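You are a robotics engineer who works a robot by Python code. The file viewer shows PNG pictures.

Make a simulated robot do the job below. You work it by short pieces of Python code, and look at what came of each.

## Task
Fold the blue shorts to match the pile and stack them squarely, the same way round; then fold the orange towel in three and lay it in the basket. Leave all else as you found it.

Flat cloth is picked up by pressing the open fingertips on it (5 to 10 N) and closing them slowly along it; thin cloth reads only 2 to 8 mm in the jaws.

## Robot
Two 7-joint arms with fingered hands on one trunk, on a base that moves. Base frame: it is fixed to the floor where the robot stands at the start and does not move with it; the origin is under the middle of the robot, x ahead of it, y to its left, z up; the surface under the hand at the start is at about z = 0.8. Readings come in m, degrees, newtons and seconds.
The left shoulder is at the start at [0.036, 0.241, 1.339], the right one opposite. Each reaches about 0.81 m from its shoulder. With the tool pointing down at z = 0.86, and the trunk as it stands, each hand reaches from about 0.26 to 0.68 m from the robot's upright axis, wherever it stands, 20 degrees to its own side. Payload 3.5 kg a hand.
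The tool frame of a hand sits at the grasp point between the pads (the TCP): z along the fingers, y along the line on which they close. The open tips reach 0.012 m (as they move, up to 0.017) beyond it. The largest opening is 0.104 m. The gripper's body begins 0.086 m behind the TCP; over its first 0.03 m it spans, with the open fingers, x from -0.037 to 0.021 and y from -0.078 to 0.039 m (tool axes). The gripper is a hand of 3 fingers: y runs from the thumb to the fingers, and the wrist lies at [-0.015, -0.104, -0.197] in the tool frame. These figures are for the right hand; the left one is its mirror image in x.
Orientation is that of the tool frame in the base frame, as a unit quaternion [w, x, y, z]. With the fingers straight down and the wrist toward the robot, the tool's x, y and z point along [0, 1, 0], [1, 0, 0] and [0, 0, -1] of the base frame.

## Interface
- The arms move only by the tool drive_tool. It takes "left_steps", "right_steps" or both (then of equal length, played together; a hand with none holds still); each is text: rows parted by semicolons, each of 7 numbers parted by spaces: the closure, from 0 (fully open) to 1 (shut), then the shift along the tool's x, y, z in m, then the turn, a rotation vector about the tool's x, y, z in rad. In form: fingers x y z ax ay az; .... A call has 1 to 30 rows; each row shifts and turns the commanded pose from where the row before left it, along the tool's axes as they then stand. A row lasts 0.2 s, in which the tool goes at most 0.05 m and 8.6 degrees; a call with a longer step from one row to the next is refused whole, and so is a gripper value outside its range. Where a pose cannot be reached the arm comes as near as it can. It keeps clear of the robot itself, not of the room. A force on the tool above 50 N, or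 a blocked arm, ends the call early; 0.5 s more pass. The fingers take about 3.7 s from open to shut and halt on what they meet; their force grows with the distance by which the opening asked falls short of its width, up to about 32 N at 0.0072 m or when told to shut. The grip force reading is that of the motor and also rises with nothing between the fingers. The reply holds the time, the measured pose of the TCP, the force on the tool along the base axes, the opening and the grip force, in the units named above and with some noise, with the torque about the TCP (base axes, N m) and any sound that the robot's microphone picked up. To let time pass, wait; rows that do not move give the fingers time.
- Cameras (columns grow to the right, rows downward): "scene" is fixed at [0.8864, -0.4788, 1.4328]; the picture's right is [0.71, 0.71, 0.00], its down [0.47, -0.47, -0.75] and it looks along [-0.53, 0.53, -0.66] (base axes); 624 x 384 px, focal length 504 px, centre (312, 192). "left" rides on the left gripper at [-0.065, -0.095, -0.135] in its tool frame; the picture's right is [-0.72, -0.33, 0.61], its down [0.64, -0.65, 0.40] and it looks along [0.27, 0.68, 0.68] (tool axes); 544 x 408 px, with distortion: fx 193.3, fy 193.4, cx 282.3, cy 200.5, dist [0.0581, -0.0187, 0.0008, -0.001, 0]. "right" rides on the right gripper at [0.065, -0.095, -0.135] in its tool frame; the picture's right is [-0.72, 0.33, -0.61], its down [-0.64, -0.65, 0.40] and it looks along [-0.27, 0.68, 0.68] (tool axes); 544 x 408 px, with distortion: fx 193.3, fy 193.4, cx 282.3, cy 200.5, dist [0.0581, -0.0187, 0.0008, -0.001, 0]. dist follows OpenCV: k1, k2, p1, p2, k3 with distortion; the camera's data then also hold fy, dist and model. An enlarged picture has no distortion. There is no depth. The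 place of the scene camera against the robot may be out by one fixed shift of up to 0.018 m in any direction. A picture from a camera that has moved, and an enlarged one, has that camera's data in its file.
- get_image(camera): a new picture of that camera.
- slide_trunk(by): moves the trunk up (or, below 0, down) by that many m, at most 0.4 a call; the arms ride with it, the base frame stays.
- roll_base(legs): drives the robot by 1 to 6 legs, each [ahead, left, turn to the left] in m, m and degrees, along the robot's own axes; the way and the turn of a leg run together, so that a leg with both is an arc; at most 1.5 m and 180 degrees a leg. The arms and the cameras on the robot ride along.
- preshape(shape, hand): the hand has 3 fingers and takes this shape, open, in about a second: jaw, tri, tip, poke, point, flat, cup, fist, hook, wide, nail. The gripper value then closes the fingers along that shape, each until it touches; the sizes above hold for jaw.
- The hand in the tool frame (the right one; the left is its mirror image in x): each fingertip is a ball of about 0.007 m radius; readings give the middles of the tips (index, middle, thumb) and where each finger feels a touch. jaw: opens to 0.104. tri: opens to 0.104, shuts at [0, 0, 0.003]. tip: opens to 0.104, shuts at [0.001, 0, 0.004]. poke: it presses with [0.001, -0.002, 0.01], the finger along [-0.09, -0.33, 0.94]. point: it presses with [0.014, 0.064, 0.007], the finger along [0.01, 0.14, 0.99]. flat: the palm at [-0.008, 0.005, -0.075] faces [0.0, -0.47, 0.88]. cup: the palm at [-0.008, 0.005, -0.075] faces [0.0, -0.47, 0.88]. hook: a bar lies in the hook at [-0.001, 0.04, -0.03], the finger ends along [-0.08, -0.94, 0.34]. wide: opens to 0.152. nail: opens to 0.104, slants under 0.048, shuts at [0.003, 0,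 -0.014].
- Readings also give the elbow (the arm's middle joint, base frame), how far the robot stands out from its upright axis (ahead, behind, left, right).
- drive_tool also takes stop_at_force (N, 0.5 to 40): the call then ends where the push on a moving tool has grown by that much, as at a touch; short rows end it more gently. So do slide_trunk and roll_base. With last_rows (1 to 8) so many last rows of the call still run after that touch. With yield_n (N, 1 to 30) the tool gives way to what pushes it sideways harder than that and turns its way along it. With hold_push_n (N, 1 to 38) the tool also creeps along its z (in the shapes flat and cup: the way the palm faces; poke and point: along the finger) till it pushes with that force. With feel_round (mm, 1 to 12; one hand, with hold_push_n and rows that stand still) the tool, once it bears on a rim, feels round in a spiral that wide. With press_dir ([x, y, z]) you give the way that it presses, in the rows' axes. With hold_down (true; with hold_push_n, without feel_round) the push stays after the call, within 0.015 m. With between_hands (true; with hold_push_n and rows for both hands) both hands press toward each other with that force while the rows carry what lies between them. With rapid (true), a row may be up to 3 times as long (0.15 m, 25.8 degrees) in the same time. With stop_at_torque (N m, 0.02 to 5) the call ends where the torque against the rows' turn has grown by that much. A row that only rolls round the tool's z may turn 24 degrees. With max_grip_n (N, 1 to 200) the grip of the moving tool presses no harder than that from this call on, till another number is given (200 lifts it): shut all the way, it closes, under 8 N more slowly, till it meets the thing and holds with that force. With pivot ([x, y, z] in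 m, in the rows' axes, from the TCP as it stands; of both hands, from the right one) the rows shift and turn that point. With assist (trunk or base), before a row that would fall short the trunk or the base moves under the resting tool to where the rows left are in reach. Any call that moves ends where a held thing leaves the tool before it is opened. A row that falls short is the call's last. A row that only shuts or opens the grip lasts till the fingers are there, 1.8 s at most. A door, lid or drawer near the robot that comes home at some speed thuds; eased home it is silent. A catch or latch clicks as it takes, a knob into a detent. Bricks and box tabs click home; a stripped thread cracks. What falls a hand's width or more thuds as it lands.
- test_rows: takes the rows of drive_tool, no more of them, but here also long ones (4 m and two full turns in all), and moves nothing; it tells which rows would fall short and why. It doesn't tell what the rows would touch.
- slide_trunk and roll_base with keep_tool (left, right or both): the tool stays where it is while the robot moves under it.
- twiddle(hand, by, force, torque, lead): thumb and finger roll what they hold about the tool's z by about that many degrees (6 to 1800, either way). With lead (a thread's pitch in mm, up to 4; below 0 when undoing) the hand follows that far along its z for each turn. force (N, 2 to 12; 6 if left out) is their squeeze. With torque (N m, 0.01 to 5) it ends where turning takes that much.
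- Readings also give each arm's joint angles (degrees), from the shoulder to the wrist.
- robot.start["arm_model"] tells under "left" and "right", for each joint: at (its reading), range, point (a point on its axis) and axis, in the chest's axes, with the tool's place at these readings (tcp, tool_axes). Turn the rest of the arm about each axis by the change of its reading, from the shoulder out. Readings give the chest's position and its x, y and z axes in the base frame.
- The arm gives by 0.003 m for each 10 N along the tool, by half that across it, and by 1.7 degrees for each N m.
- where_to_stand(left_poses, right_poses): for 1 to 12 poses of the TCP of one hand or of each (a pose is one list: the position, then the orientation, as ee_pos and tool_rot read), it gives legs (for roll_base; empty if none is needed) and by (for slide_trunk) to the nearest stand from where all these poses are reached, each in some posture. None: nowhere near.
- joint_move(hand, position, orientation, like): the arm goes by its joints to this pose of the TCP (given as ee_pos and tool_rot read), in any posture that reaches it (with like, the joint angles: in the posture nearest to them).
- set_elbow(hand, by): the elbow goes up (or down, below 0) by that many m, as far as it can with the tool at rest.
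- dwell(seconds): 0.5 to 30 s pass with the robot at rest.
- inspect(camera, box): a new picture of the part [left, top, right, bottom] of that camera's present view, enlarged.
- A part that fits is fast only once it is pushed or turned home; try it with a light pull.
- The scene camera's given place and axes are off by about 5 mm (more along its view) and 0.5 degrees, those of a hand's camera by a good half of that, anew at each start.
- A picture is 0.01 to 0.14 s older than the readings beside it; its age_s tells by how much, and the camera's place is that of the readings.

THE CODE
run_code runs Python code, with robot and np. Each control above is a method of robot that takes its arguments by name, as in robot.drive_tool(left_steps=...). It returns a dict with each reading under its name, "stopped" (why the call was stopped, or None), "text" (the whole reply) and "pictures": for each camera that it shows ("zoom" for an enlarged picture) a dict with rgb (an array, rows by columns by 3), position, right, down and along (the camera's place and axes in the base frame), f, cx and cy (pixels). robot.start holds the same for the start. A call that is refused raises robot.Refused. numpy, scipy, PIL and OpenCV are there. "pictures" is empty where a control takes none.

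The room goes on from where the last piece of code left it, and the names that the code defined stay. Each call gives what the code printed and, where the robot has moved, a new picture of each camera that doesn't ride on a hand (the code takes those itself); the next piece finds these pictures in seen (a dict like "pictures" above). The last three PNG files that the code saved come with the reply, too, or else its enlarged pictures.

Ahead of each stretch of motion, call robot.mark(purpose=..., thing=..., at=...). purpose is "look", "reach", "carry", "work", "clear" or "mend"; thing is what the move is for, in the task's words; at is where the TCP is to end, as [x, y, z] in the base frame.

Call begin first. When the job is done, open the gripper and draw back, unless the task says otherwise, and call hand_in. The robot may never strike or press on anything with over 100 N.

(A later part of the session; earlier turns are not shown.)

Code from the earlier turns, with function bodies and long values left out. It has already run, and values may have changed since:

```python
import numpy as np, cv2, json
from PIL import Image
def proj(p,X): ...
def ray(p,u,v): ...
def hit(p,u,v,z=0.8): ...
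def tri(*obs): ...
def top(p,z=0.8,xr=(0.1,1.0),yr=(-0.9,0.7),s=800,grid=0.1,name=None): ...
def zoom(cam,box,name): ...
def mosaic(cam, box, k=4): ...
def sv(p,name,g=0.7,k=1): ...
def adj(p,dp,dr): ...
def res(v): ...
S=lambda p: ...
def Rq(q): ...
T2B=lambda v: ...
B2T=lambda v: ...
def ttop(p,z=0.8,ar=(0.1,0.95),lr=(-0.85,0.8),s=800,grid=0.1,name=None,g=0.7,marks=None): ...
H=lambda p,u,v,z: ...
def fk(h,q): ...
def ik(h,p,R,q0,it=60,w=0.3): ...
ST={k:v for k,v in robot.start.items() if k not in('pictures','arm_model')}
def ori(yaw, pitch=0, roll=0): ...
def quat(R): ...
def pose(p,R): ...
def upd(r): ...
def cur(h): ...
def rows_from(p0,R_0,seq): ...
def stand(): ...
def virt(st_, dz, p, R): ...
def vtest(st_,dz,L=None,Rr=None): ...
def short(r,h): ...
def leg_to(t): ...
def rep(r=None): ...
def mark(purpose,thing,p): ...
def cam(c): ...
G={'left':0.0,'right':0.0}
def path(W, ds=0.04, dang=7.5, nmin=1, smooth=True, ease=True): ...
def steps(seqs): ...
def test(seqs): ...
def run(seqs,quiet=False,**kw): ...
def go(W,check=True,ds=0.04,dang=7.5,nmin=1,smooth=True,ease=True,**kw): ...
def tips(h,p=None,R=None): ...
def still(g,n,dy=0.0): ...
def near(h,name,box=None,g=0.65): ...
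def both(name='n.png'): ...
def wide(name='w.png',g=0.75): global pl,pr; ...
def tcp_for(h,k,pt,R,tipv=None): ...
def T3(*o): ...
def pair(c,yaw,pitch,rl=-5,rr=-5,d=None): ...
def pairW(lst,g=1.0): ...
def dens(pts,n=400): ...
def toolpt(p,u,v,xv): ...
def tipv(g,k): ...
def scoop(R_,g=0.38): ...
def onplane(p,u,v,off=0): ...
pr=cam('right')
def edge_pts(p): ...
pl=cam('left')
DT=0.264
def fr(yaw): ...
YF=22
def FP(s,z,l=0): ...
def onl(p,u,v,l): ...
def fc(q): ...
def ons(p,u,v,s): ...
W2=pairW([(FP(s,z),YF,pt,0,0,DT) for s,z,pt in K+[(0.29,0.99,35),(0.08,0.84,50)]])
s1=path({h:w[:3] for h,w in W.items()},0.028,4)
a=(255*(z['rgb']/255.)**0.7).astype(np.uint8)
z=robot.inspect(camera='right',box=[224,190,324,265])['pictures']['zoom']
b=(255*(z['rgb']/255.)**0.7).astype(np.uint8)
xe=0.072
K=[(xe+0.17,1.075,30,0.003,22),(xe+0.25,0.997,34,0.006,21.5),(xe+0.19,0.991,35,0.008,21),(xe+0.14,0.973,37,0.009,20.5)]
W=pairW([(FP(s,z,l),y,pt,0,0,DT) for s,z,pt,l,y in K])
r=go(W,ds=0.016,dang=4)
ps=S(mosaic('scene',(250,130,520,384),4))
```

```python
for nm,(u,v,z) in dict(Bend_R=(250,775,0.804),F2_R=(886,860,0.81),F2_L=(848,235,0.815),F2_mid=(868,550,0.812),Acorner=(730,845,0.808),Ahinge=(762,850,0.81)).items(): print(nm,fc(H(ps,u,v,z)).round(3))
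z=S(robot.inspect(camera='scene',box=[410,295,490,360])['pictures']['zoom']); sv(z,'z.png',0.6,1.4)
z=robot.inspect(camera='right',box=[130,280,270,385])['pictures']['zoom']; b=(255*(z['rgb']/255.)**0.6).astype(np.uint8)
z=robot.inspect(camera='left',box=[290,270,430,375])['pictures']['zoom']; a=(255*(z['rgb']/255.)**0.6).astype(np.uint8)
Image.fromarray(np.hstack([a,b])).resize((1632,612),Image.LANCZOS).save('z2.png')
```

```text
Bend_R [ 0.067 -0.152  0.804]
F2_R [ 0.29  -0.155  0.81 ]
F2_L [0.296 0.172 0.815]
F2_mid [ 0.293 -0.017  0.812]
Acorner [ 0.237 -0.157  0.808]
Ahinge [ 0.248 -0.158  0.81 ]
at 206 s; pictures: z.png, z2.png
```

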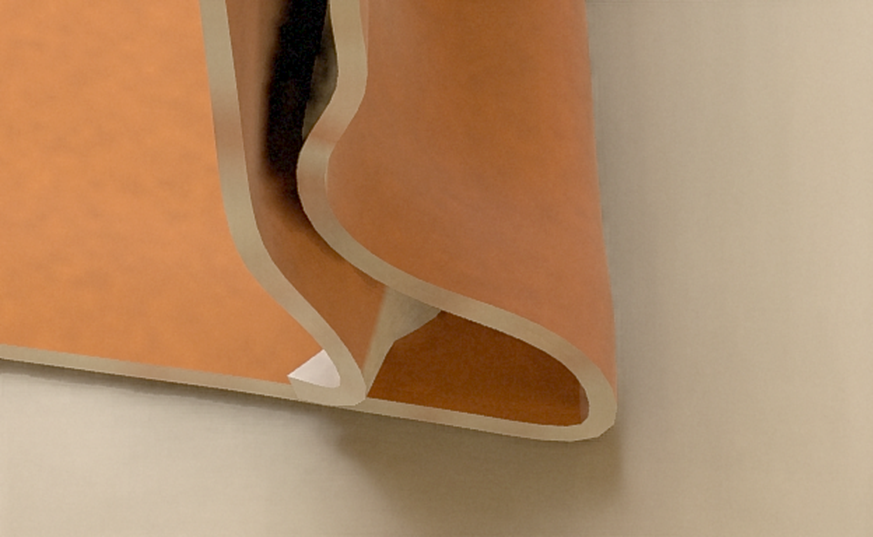

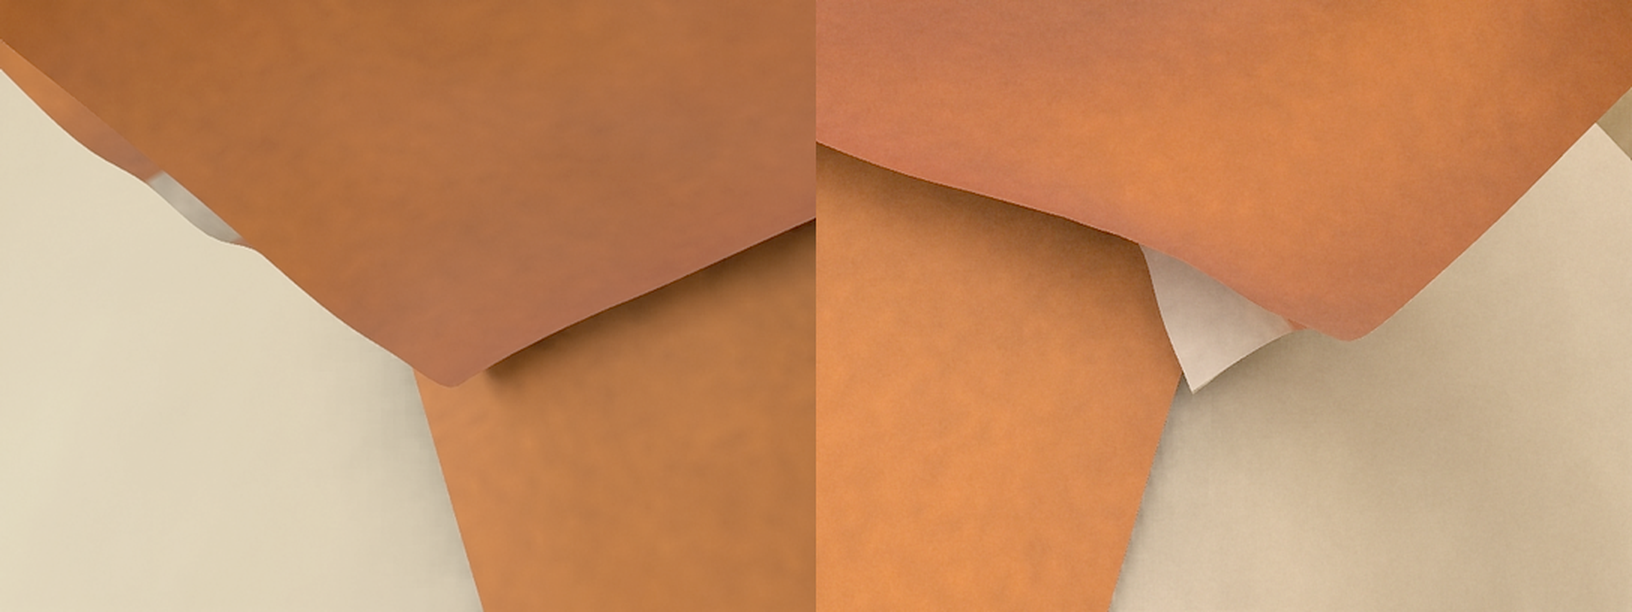

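```python
K=[(0.18,0.966,39,0.010,20),(0.145,0.925,43,0.011,19.7)]
W=pairW([(FP(s,z,l),y,pt,0,0,DT) for s,z,pt,l,y in K])
# right hand a little higher at first, to roll its corner out
W['right'][0]=(1.0,W['right'][0][1]+np.array([0,0,0.006]),W['right'][0][2])
W['left'][0]=(1.0,W['left'][0][1]+np.array([0,0,-0.008]),W['left'][0][2])
mark('work','orange towel',FP(0.103,0.836,0.012))
r=go(W,ds=0.014,dang=4)
ps=S(mosaic('scene',(250,130,520,384),4)); sv(ps,'s.png',0.7,1)
wide()
for nm,(u,v,z) in dict(Bend_R=(250,775,0.804)).items(): print(nm,fc(H(ps,u,v,z)).round(3))
```

```text
stopped: None  t= 207.9
["left joints allow a turn about the tool's z of: [340.0, -120.0]", "right joints allow a turn about the tool's z of: [160.0, -340.0]"]
left [ 0.4856 -0.021   0.9248] z [ 0.64  0.23 -0.74] y [0.69 0.24 0.68] w 0.0043 gf 32.2 F [-0.5 -2.4  1.4] elb [0.13 0.11 1.13] q [  94   35 -117  106  -10  -74  116]
right [ 0.5744 -0.2695  0.9246] z [ 0.64  0.23 -0.73] y [0.69 0.25 0.68] w 0.0049 gf 32.1 F [ 1.1 -0.1  0. ] elb [ 0.34 -0.63  1.05] q [ 72  33 -88 101 -17 -66  94]
stand [-0.08  -0.358 17.6  ] chest [-0.023 -0.344  1.17 ] [0.134 0.083 0.988] [0.67, 0.24, 0.46, 0.44]
Bend_R [ 0.067 -0.152  0.804]
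at 208 s; pictures: scene, s.png, w.png
```

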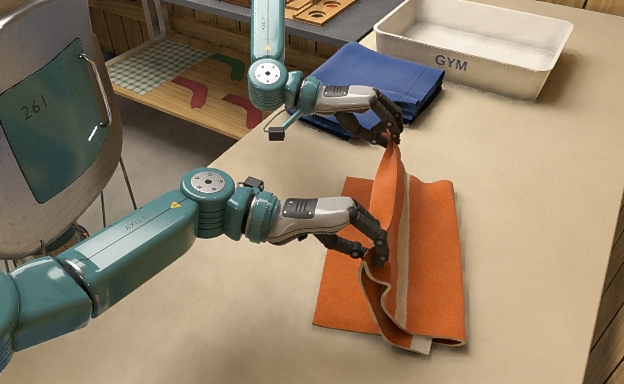

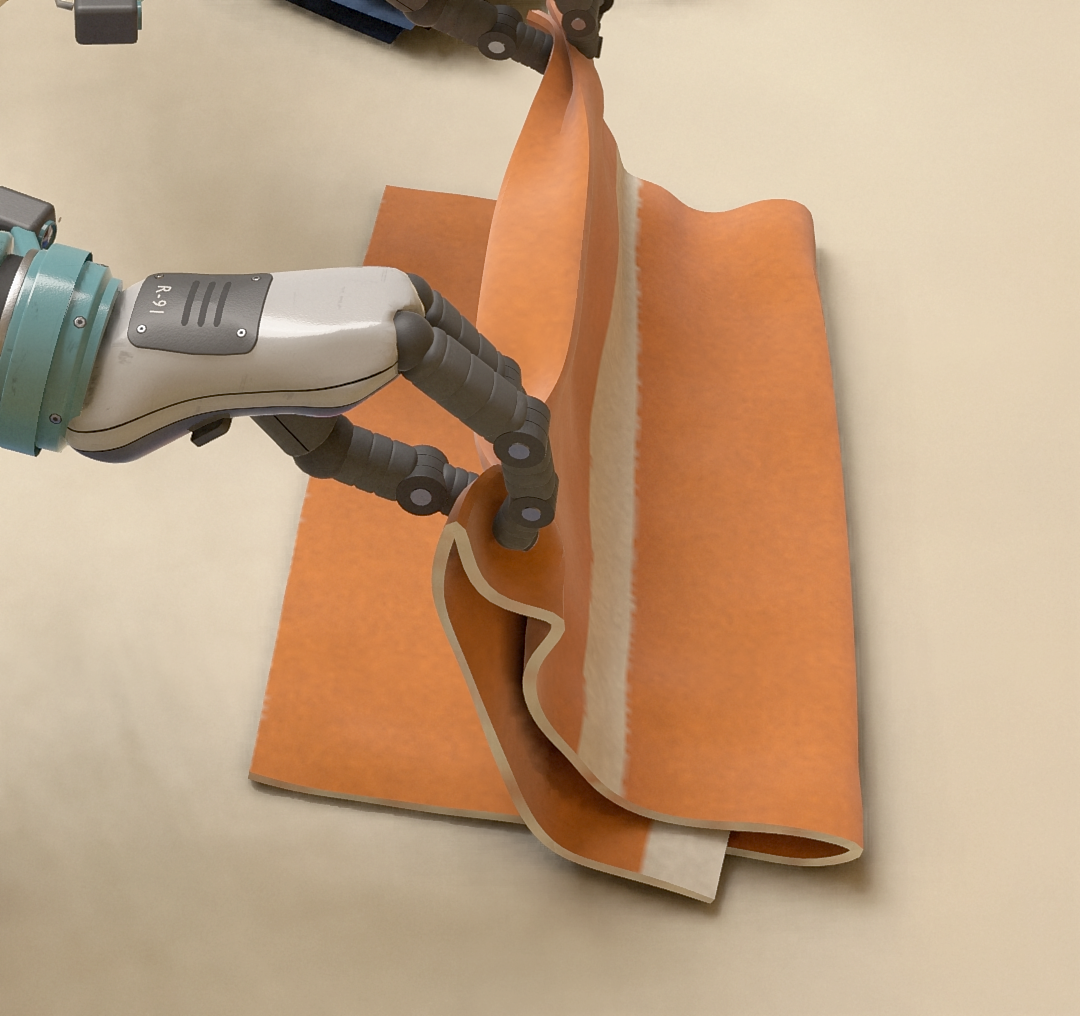

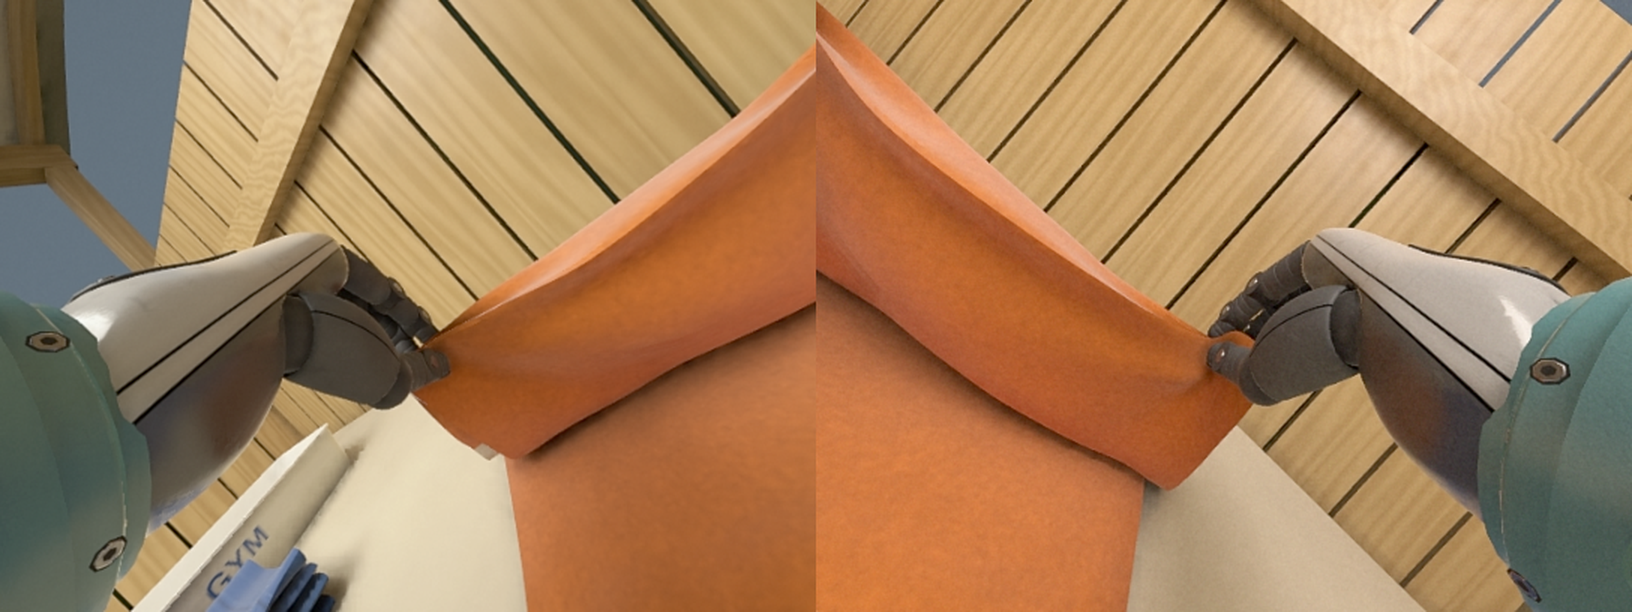

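```python
for nm,(u,v,z) in dict(Bend_R=(250,775,0.804),Bend_L=(387,186,0.804),F2_R=(862,852,0.808),F2_L=(816,245,0.81),F2_mid=(848,550,0.81),Acorner=(712,902,0.804),Aend2=(730,835,0.809),Aband=(641,875,0.805),stripeR=(625,797,0.82),stripeL=(642,182,0.84)).items(): print(nm,fc(H(ps,u,v,z)).round(3))
pts=[(455,527),(438,560),(440,600),(480,720),(530,825),(560,855),(641,877),(712,903)]
P=np.array([onl(ps,u,v,-0.172) for u,v in pts]); print(P.round(3), np.linalg.norm(np.diff(P,axis=0),axis=1).sum())
```

```text
Bend_R [ 0.067 -0.152  0.804]
Bend_L [0.08  0.187 0.804]
F2_R [ 0.282 -0.152  0.808]
F2_L [0.282 0.169 0.81 ]
F2_mid [ 0.285 -0.016  0.81 ]
Acorner [ 0.231 -0.177  0.804]
Aend2 [ 0.237 -0.153  0.809]
Aband [ 0.207 -0.171  0.805]
stripeR [ 0.199 -0.151  0.82 ]
stripeL [0.198 0.165 0.84 ]
[[ 0.131 -0.172  0.974]
 [ 0.127 -0.172  0.959]
 [ 0.129 -0.172  0.94 ]
 [ 0.146 -0.172  0.882]
 [ 0.167 -0.172  0.827]
 [ 0.178 -0.172  0.811]
 [ 0.207 -0.172  0.805]
 [ 0.233 -0.172  0.795]] 0.23046762758561284
at 208 s; pictures: none, as the robot has not moved
```

```python
print(fc(cur('left')[0]).round(3),fc(cur('right')[0]).round(3),G)
def KW(K):
    W={'left':[],'right':[]}
    for s,zL,zR,pt,l,y in K:
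        a,b=pair(FP(s,0,l),y,pt,0,0,DT)
        W['left'].append((1.0,a[0]+np.array([0,0,zL]),a[1])); W['right'].append((1.0,b[0]+np.array([0,0,zR]),b[1]))
    return W
K=[(0.195,0.985,0.982,38,0.012,20),(0.25,1.022,1.012,34,0.016,20.5),(0.295,1.012,0.999,33,0.017,20.5),(0.314,0.999,0.986,33,0.018,20.5),
   (0.262,0.993,0.982,35,0.018,20),(0.215,0.972,0.969,37,0.017,19.5)]
mark('mend','orange towel',FP(0.215,0.97,0.017))
r=go(KW(K),ds=0.016,dang=4)
ps=S(mosaic('scene',(250,130,520,384),4)); sv(ps,'s.png',0.7,1)
wide()
```

```text
[0.15  0.143 0.925] [ 0.139 -0.121  0.925] {'left': np.float64(1.0), 'right': np.float64(1.0)}
stopped: None  t= 213.2
["left joints allow a turn about the tool's z of: [140.0, -130.0]", "right joints allow a turn about the tool's z of: [100.0, -70.0]"]
left [0.5482 0.0113 0.9723] z [ 0.57  0.2  -0.8 ] y [0.75 0.27 0.6 ] w 0.0043 gf 32.4 F [-0.1 -2.3  1.3] elb [0.14 0.11 1.17] q [ 101   33 -113   92    7  -58  106]
right [ 0.6376 -0.2382  0.9695] z [ 0.57  0.2  -0.8 ] y [0.75 0.27 0.6 ] w 0.0049 gf 31.6 F [ 1.   0.6 -0.6] elb [ 0.36 -0.58  1.09] q [ 82  25 -84  84   1 -57  83]
stand [-0.08  -0.358 17.6  ] chest [-0.023 -0.344  1.171] [0.134 0.082 0.988] [0.74, 0.24, 0.46, 0.41]
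at 214 s; pictures: scene, s.png, w.png
```

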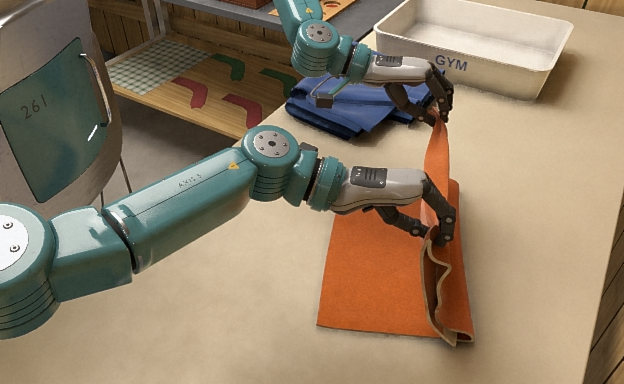

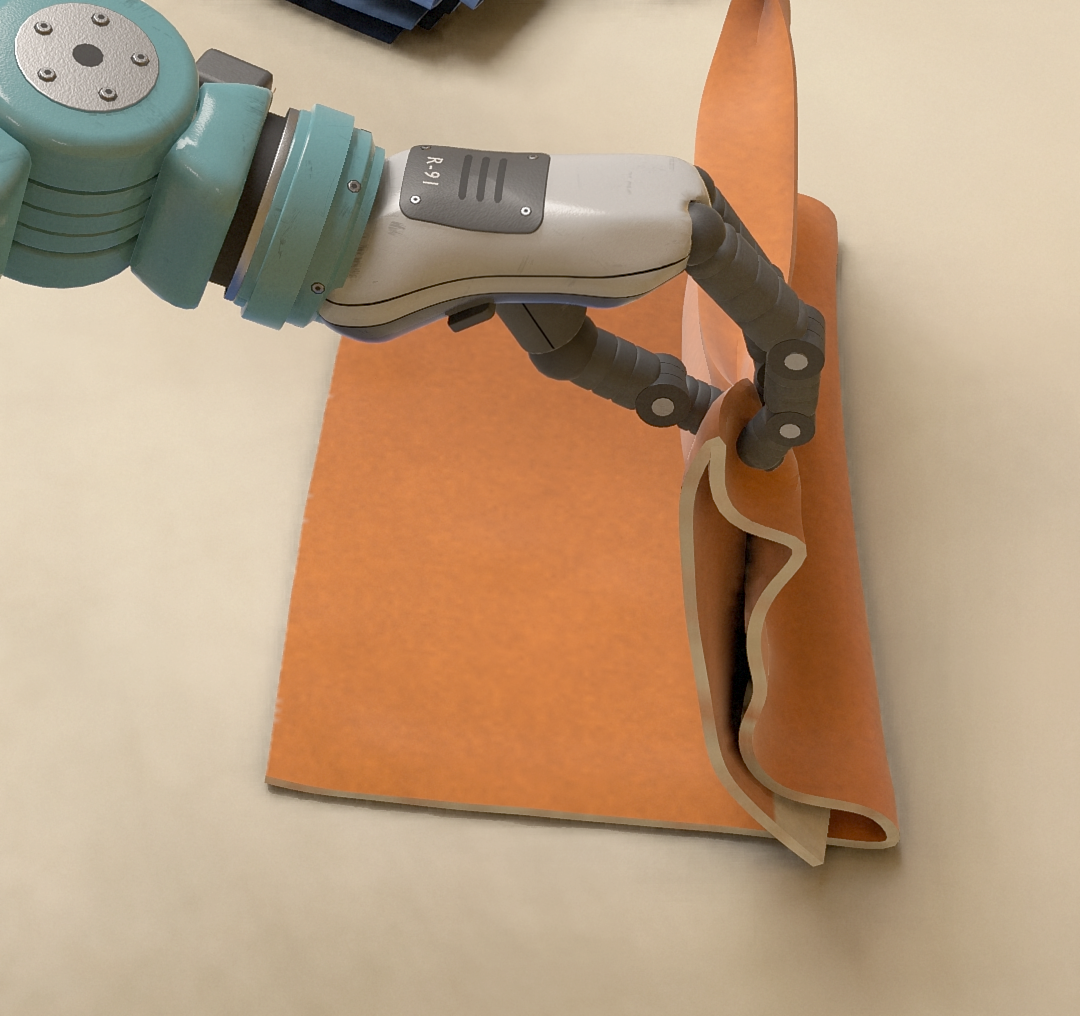

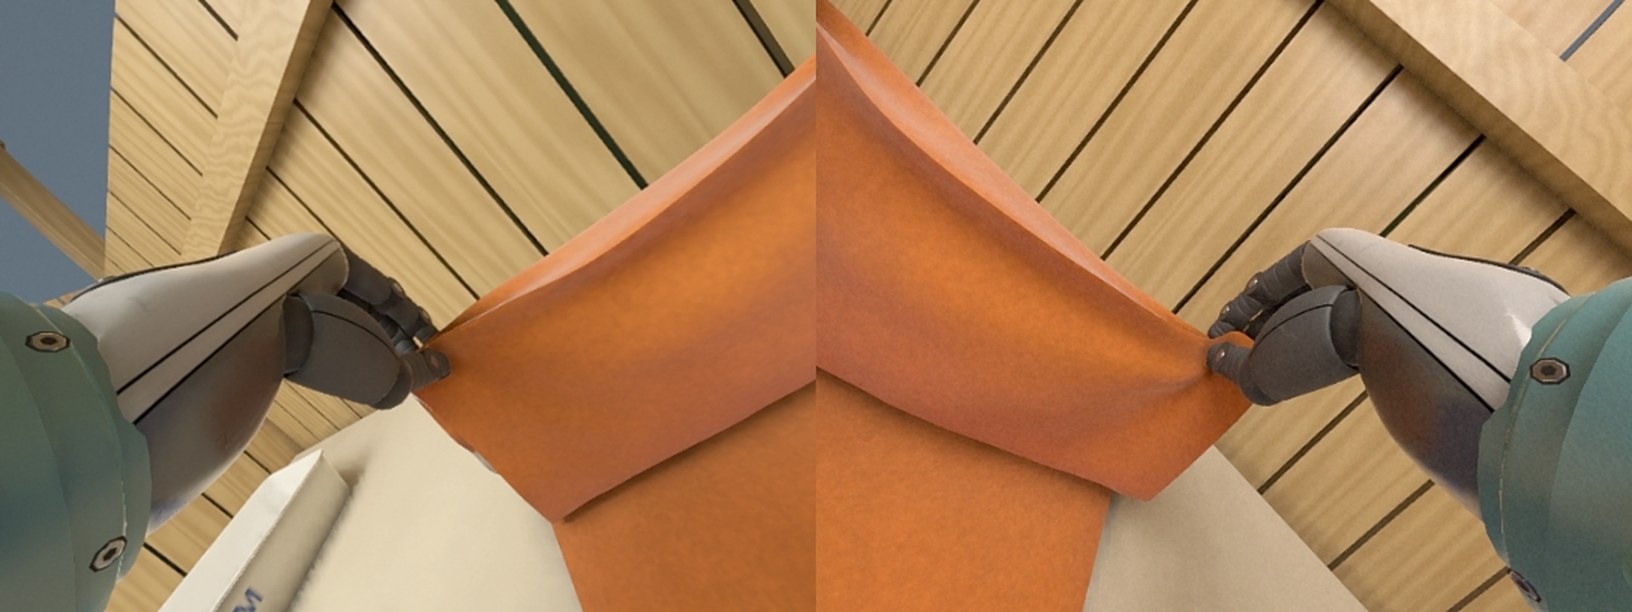

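```python
for nm,(u,v,z) in dict(Bend_R=(266,779,0.804),Bend_mid=(305,500,0.804),Bend_m2=(340,340,0.804),F2_R=(898,832,0.81),F2_L=(837,225,0.815),F2_mid=(860,550,0.812),Acorner=(820,862,0.803),Aend2=(830,812,0.81)).items(): print(nm,fc(H(ps,u,v,z)).round(3))
for u,v in ((556,524),(578,608)): print('B left edge',fc(H(pl,u/1.5,v/1.5,0.804)).round(3))
for u,v in ((1109,497),(1086,608)): print('B right edge',fc(H(pr,(u-816)/1.5,v/1.5,0.804)).round(3))
```

```text
Bend_R [ 0.073 -0.153  0.804]
Bend_mid [ 0.069 -0.019  0.804]
Bend_m2 [0.071 0.077 0.804]
F2_R [ 0.295 -0.143  0.81 ]
F2_L [0.291 0.179 0.815]
F2_mid [ 0.289 -0.017  0.812]
Acorner [ 0.269 -0.155  0.803]
Aend2 [ 0.272 -0.139  0.81 ]
B left edge [0.244 0.182 0.804]
B left edge [0.197 0.187 0.804]
B right edge [ 0.25  -0.144  0.804]
B right edge [ 0.183 -0.15   0.804]
at 214 s; pictures: none, as the robot has not moved
```

```python
K=[(0.178,0.939,0.940,40,0.018,20),(0.14,0.893,0.894,45,0.018,20.3),(0.115,0.855,0.855,49,0.018,20.5),(0.103,0.836,0.836,50,0.018,20.7)]
mark('work','orange towel',FP(0.103,0.836,0.018))
r=go(KW(K),ds=0.016,dang=4)
ps=S(mosaic('scene',(250,130,520,384),4)); sv(ps,'s.png',0.7,1)
wide()
print(fc(tips('left')[2]).round(3),fc(tips('right')[2]).round(3))
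```

```text
stopped: None  t= 216.6
["left joints allow a turn about the tool's z of: [110.0, -160.0]", "right joints allow a turn about the tool's z of: [150.0, -320.0]"]
left [ 0.4424 -0.0317  0.8355] z [ 0.72  0.27 -0.64] y [0.6  0.23 0.77] w 0.0043 gf 32.5 F [-0.7 -3.1  2. ] elb [0.12 0.09 1.05] q [  78   31 -120   99  -30  -85  126]
right [ 0.5351 -0.2784  0.8359] z [ 0.72  0.27 -0.65] y [0.6  0.23 0.76] w 0.0049 gf 31.7 F [0.8 0.3 0. ] elb [ 0.3  -0.63  0.99] q [ 59  30 -92  94 -42 -68 109]
stand [-0.08  -0.358 17.6  ] chest [-0.024 -0.345  1.172] [0.133 0.082 0.988] [0.63, 0.24, 0.45, 0.43]
[0.103 0.148 0.831] [ 0.099 -0.11   0.835]
at 217 s; pictures: scene, s.png, w.png
```

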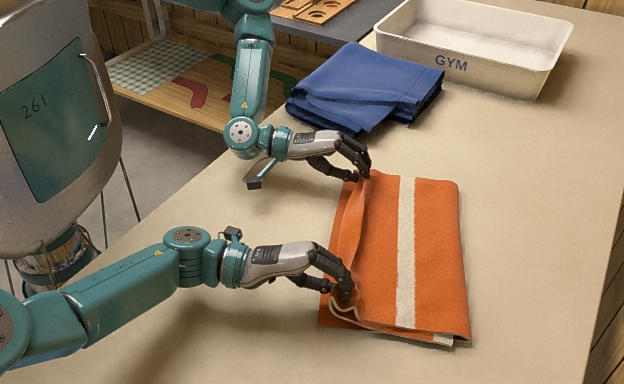

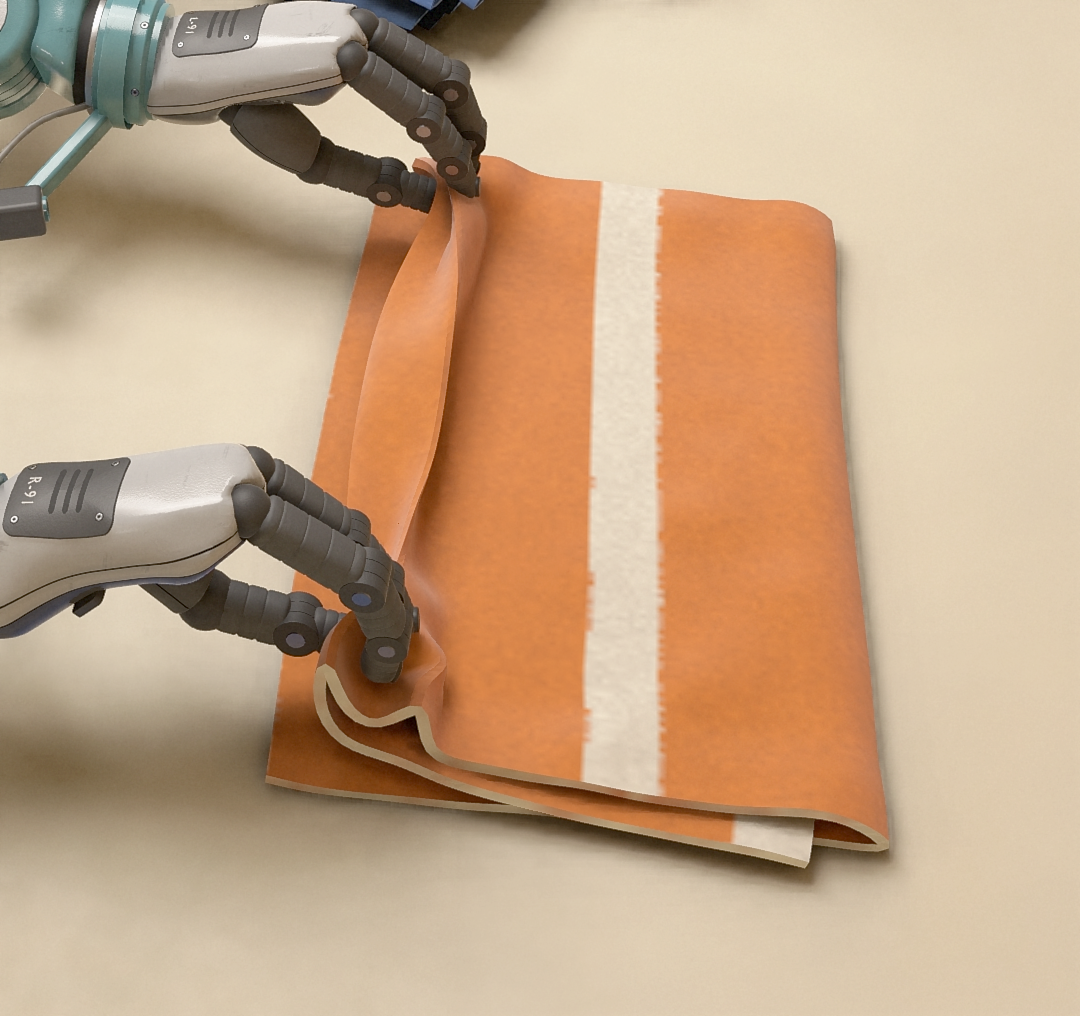

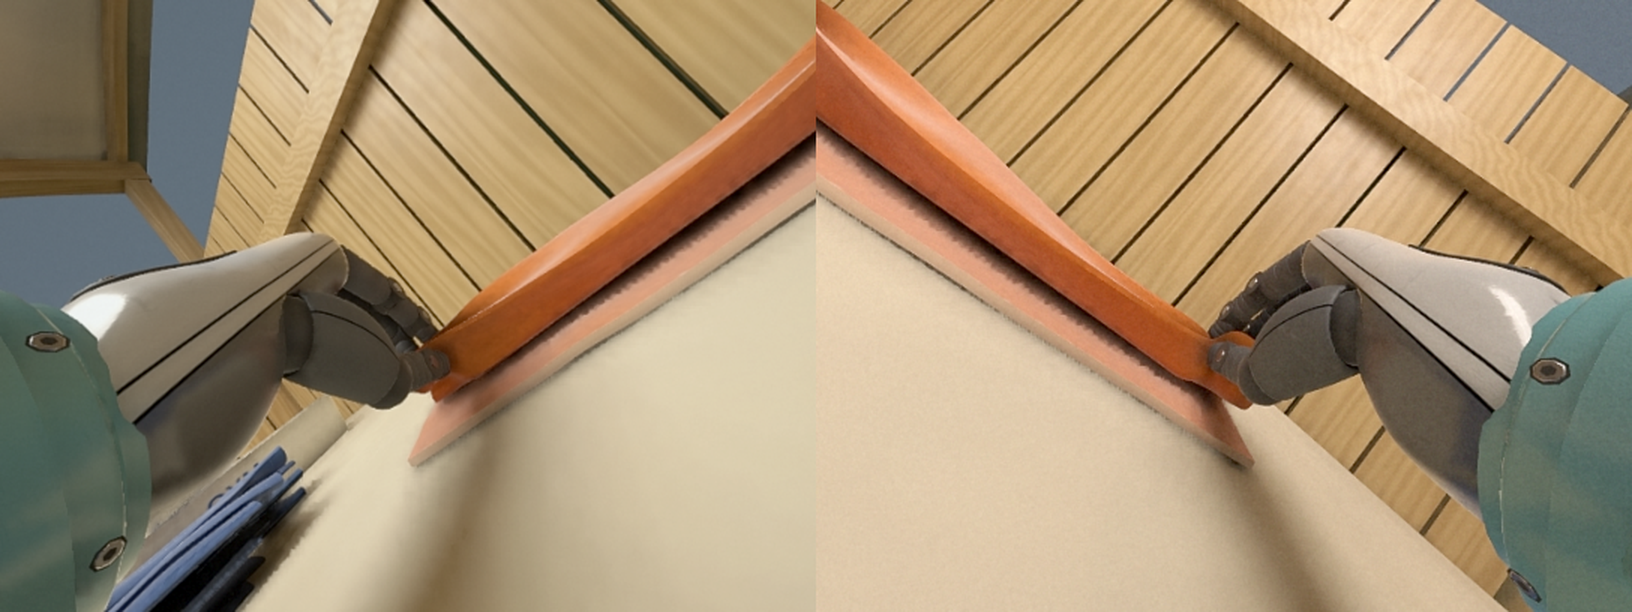

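```python
for nm,(u,v,z) in dict(Bend_R=(266,779,0.804),Bend_L=(374,207,0.804),F2_R=(888,845,0.808),F2_L=(835,235,0.81),F2_mid=(852,550,0.81),Acorner=(806,864,0.803),stripeR=(583,780,0.812),stripeM=(590,480,0.812),stripeL=(602,183,0.812),crestR=(325,668,0.84)).items(): print(nm,fc(H(ps,u,v,z)).round(3))
print('B corner L',fc(H(pl,410/1.5,463/1.5,0.802)).round(3),'B corner R',fc(H(pr,(1252-816)/1.5,464/1.5,0.802)).round(3))
```

```text
Bend_R [ 0.073 -0.153  0.804]
Bend_L [0.076 0.17  0.804]
F2_R [ 0.291 -0.148  0.808]
F2_L [0.291 0.177 0.81 ]
F2_mid [ 0.287 -0.016  0.81 ]
Acorner [ 0.264 -0.157  0.803]
stripeR [ 0.185 -0.141  0.812]
stripeM [0.183 0.003 0.812]
stripeL [0.182 0.196 0.812]
crestR [ 0.09  -0.128  0.84 ]
B corner L [0.08  0.187 0.802] B corner R [ 0.074 -0.153  0.802]
at 217 s; pictures: none, as the robot has not moved
```

```python
def PW(K):
    W={'left':[],'right':[]}
    for g,s,z,pt,l,y,d in K:
        a,b=pair(FP(s,z,l),y,pt,0,0,d)
        W['left'].append((g,)+a); W['right'].append((g,)+b)
    return W
mark('clear','orange towel',FP(0.06,0.845,0.017))
r=go(PW([(1,0.096,0.836,50,0.016,20.7,DT)]),nmin=2)
r=robot.drive_tool(left_steps=still(0.70,1),right_steps=still(0.70,1)); upd(r); G['left']=G['right']=0.70
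print(ST['left_width'],ST['right_width'])
K=[(0.70,0.068,0.838,50,0.016,20.7,DT),(0.66,0.05,0.848,47,0.016,20.7,DT),(0.5,0.07,0.885,28,0.017,21,0.268),(0.36,0.115,0.875,6,0.018,21.3,0.272),(0.36,0.128,0.855,0,0.018,21.5,0.274)]
r=go(PW(K),ds=0.016,dang=5)
ps=S(mosaic('scene',(250,130,520,384),4)); sv(ps,'s.png',0.7,1)
wide()
```

```text
stopped: None  t= 217.6
["left joints allow a turn about the tool's z of: [110.0, -160.0]", "right joints allow a turn about the tool's z of: [150.0, -320.0]"]
left [ 0.4362 -0.0355  0.8359] z [ 0.72  0.27 -0.64] y [0.6  0.23 0.77] w 0.0043 gf 31.8 F [-0.3 -2.6  1.8] elb [0.12 0.09 1.05] q [  77   31 -120  100  -30  -86  125]
right [ 0.5299 -0.2825  0.8366] z [ 0.72  0.27 -0.64] y [0.6  0.22 0.77] w 0.0049 gf 31.4 F [ 1.4  0.7 -0.3] elb [ 0.3  -0.63  0.99] q [ 58  31 -92  95 -43 -68 109]
stand [-0.08  -0.358 17.6  ] chest [-0.023 -0.344  1.171] [0.133 0.082 0.988] [0.62, 0.24, 0.45, 0.43]
0.0316 0.0324
stopped: None  t= 222.1
["left joints allow a turn about the tool's z of: [30.0, -90.0]", "right joints allow a turn about the tool's z of: [80.0, -80.0]"]
left [ 0.4624 -0.0179  0.8556] z [ 0. -0. -1.] y [0.93 0.37 0.  ] w 0.067 gf 0.1 F [0.2 0.4 0.1] elb [0.14 0.1  1.15] q [  97   32 -110   88   50  -56   80]
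right [ 0.5616 -0.2725  0.8551] z [-0. -0. -1.] y [ 0.93  0.37 -0.  ] w 0.0664 gf 0.1 F [-0.  -0.5  0.2] elb [ 0.36 -0.58  1.08] q [ 80  24 -83  79  43 -64  58]
stand [-0.08  -0.358 17.6  ] chest [-0.024 -0.344  1.172] [0.133 0.082 0.988] [0.71, 0.24, 0.45, 0.41]
at 222 s; pictures: scene, s.png, w.png
```

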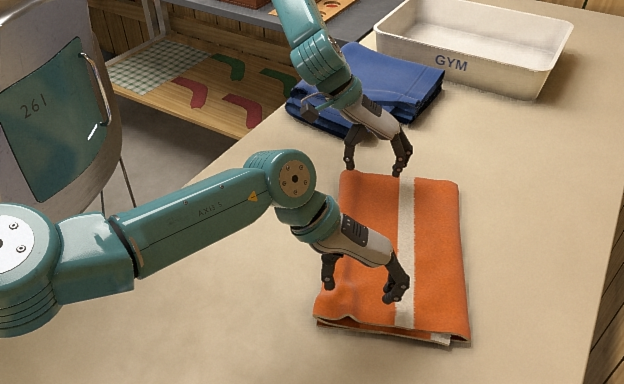

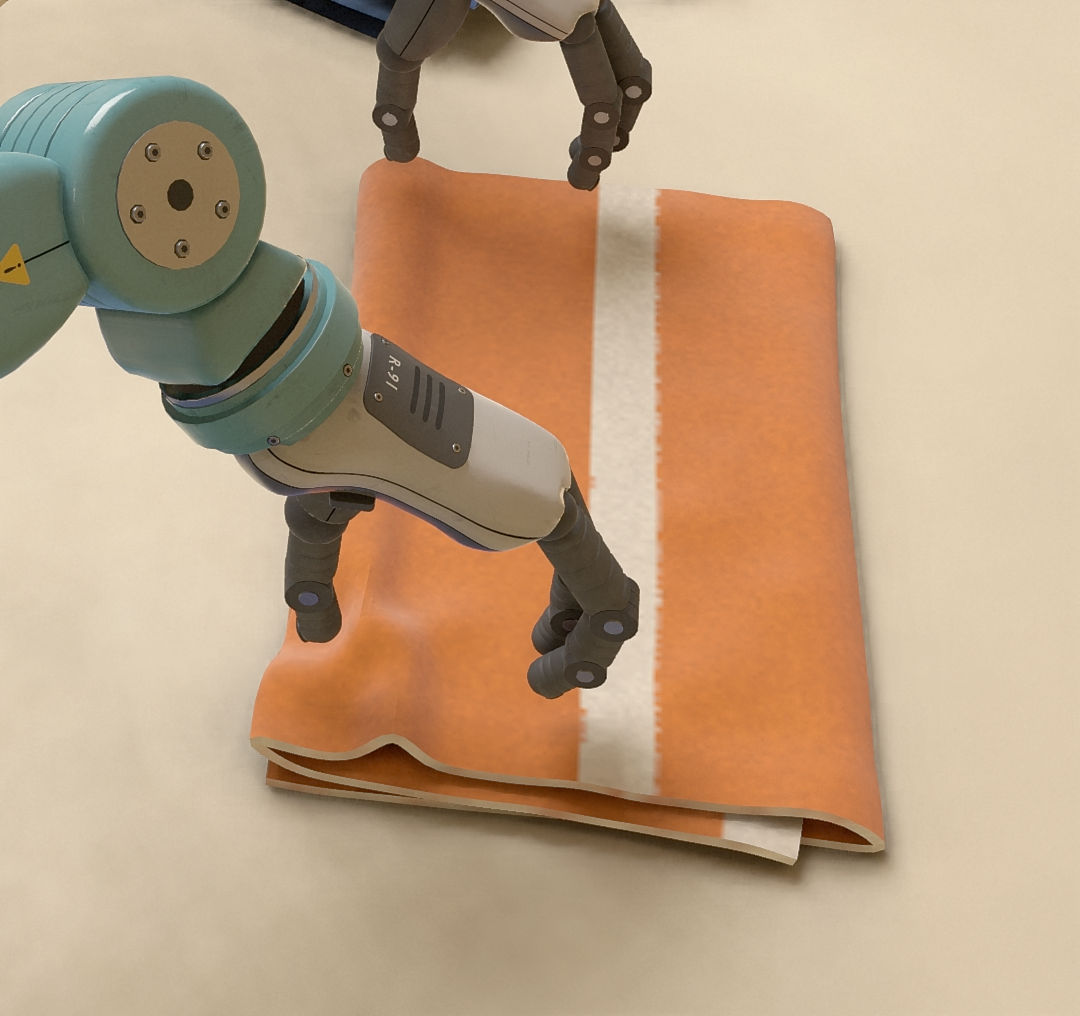

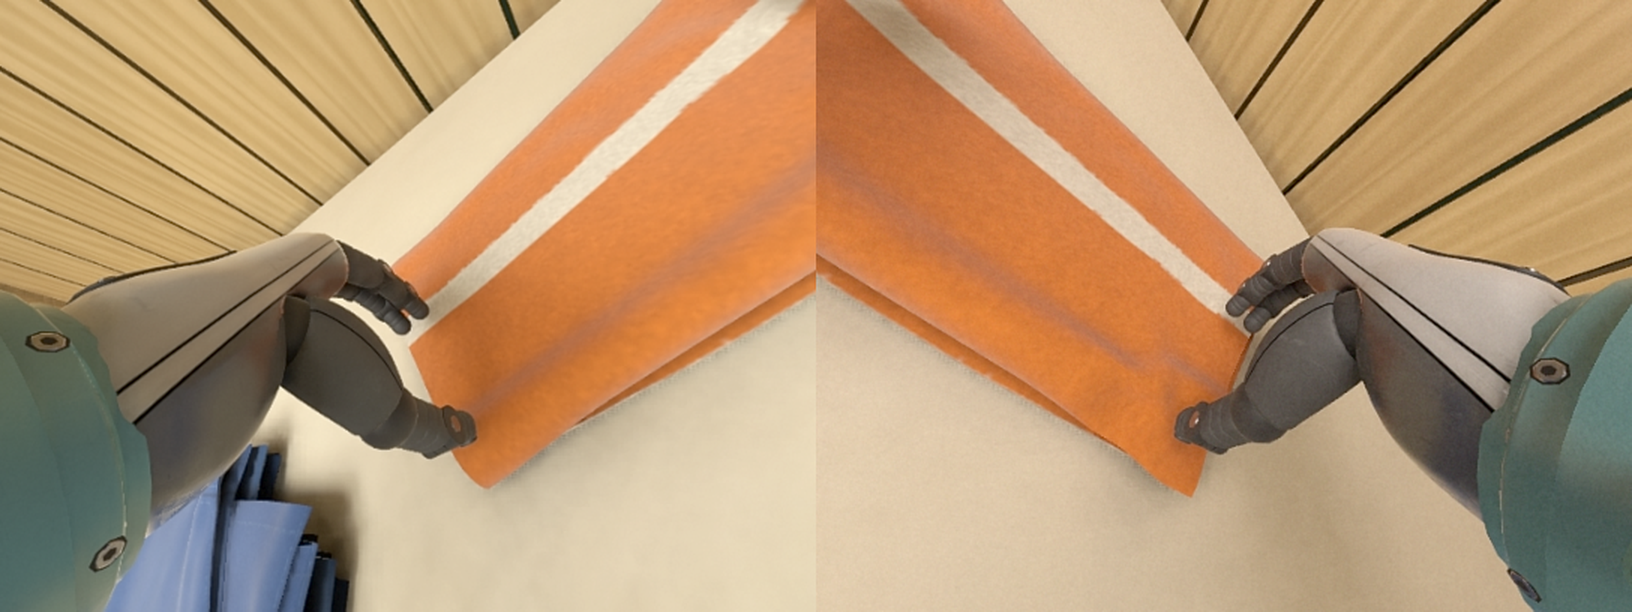

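```python
DP=0.26
KB=[((0.445,0.64,1.08),90,30),((0.445,0.70,0.955),90,35),((0.445,0.645,0.90),90,24),((0.445,0.585,0.83),90,0),((0.445,0.55,0.83),90,0),((0.445,0.54,0.98),90,5)]
for st_ in ((-0.045,0.215,52),(-0.045,0.215,45),(-0.045,0.215,60),(-0.06,0.20,52)):
  for dz in (0,0.06):
    L=[];Rr=[]
    # start from the same relative pose
    f1,n1=fr(st_[2]); c0=np.array([st_[0],st_[1],0])+0.58*f1+np.array([0,0,1.1])
    a,b=pair(c0,st_[2]+5,20,0,0,DP); L.append(a); Rr.append(b)
    for c,y,pt in KB:
        a,b=pair(c,y,pt,0,0,DP); L.append(a); Rr.append(b)
    r=vtest(np.array(st_),dz,L,Rr)
    print(st_,dz,'|',' | '.join(x[:150] for x in r['text'].split('\n') if 'fingertips' not in x))
pb=S(mosaic('scene',(270,0,600,150),4)); sv(pb,'b.png',0.8,1)
```

```text
(-0.045, 0.215, 52) 0 | every row is in reach
(-0.045, 0.215, 52) 0.06 | every row is in reach
(-0.045, 0.215, 45) 0 | right hand would fall short: row 3 (row 3: the arm is stretched; short by 0.004 m and 0.0 degrees; another posture of the arm reaches the last pose; w
(-0.045, 0.215, 45) 0.06 | right hand would fall short: row 3, 4, 5, 6, 7 (row 3: the arm is stretched; short by 0.032 m and 1.0 degrees; another posture of the arm reaches the 
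(-0.045, 0.215, 60) 0 | left hand would fall short: row 7 (row 7: joint 2 at its end (1 is at the shoulder); short by 0.092 m and 3.0 degrees; no clear posture reaches the la
(-0.045, 0.215, 60) 0.06 | left hand would fall short: row 5, 6, 7 (row 5: joint 2 at its end (1 is at the shoulder); short by 0.011 m and 3.0 degrees; no clear posture reaches 
(-0.06, 0.2, 52) 0 | every row is in reach
(-0.06, 0.2, 52) 0.06 | right hand would fall short: row 3, 5 (row 3: the arm is stretched; short by 0.017 m and 1.0 degrees; another posture of the arm reaches the last pose
at 222 s; pictures: scene, b.png
```

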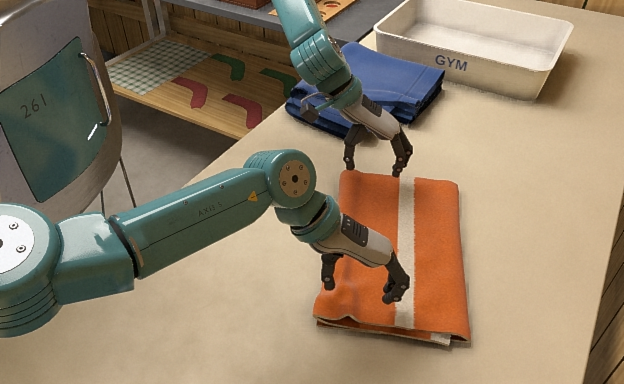

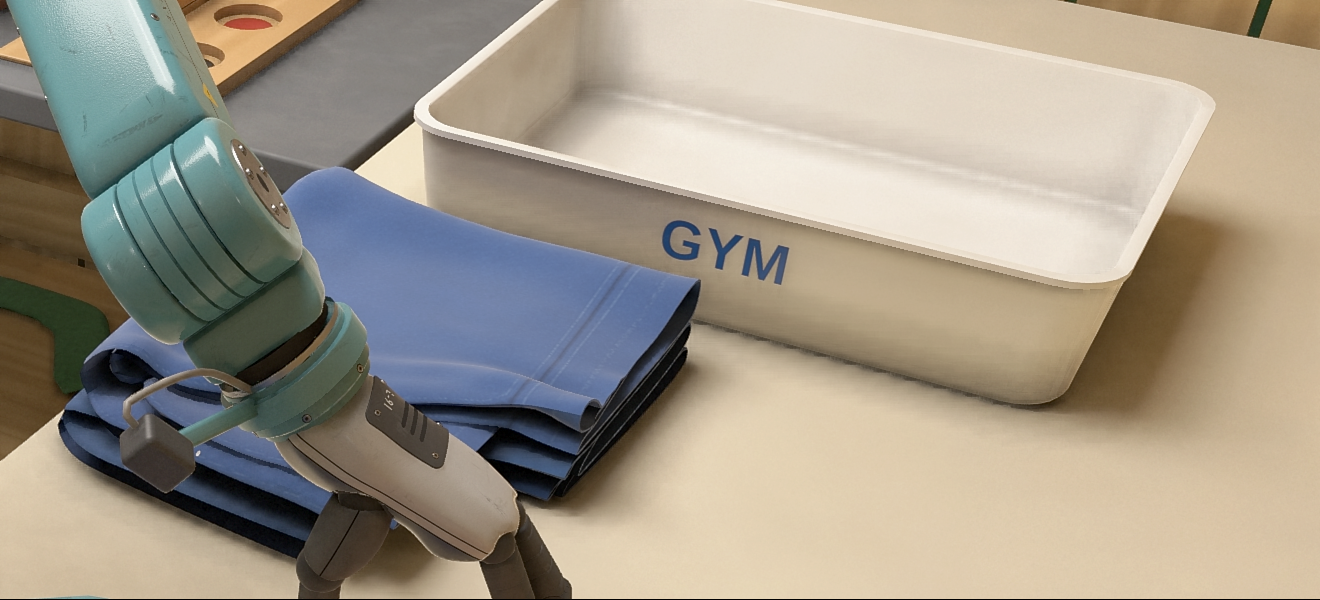

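```python
mark('reach','orange towel',FP(0.135,0.822,0.02))
r=go(PW([(0.36,0.135,0.838,0,0.02,21.5,DP),(0.36,0.135,0.8255,0,0.02,21.5,DP)]),ds=0.008)
mark('work','orange towel',FP(0.135,0.82,0.02))
tx=still(0.36,5)+'; '+still((0.36,0.66),6)
r=robot.drive_tool(left_steps=tx,right_steps=tx,hold_push_n=7); rep(r); G['left']=G['right']=0.66
print([fc(t).round(3) for t in tips('left')],[fc(t).round(3) for t in tips('right')])
ps=S(mosaic('scene',(290,130,500,370),5)); sv(ps,'s.png',0.7,1)
wide()
```

```text
stopped: None  t= 223.5
["left joints allow a turn about the tool's z of: [30.0, -80.0]", "right joints allow a turn about the tool's z of: [70.0, -70.0]"]
left [ 0.4699 -0.0196  0.8253] z [ 0.  0. -1.] y [0.93 0.37 0.  ] w 0.067 gf 0.1 F [-0.   0.2  1.3] elb [0.15 0.09 1.13] q [  93   29 -110   83   47  -54   80]
right [ 0.5655 -0.2621  0.8257] z [ 0. -0. -1.] y [0.93 0.37 0.  ] w 0.0664 gf 0.0 F [ 0.  -0.2  0.6] elb [ 0.35 -0.56  1.07] q [ 78  21 -84  73  40 -60  58]
stand [-0.08  -0.358 17.6  ] chest [-0.024 -0.345  1.172] [0.133 0.082 0.988] [0.71, 0.24, 0.44, 0.39]
stopped: None  t= 227.8
["left joints allow a turn about the tool's z of: [30.0, -80.0]", "right joints allow a turn about the tool's z of: [70.0, -70.0]"]
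left [ 0.4702 -0.0202  0.8205] z [ 0.01  0.   -1.  ] y [0.93 0.36 0.01] w 0.0232 gf 1.0 F [1.3 0.2 7.5] elb [0.15 0.09 1.13] q [  93   29 -110   83   46  -53   81]
right [ 0.5659 -0.2614  0.8205] z [ 0.01  0.   -1.  ] y [0.93 0.37 0.01] w 0.0383 gf 2.9 F [-0.1 -0.2  7.4] elb [ 0.35 -0.56  1.06] q [ 77  20 -84  72  40 -59  58]
stand [-0.08  -0.358 17.6  ] chest [-0.025 -0.345  1.172] [0.132 0.081 0.988] [0.71, 0.24, 0.44, 0.39]
[array([0.153, 0.144, 0.816]), array([0.156, 0.16 , 0.816]), array([0.12 , 0.148, 0.818])] [array([ 0.16 , -0.104,  0.816]), array([ 0.159, -0.121,  0.817]), array([ 0.105, -0.109,  0.818])]
at 228 s; pictures: scene, s.png, w.png
```

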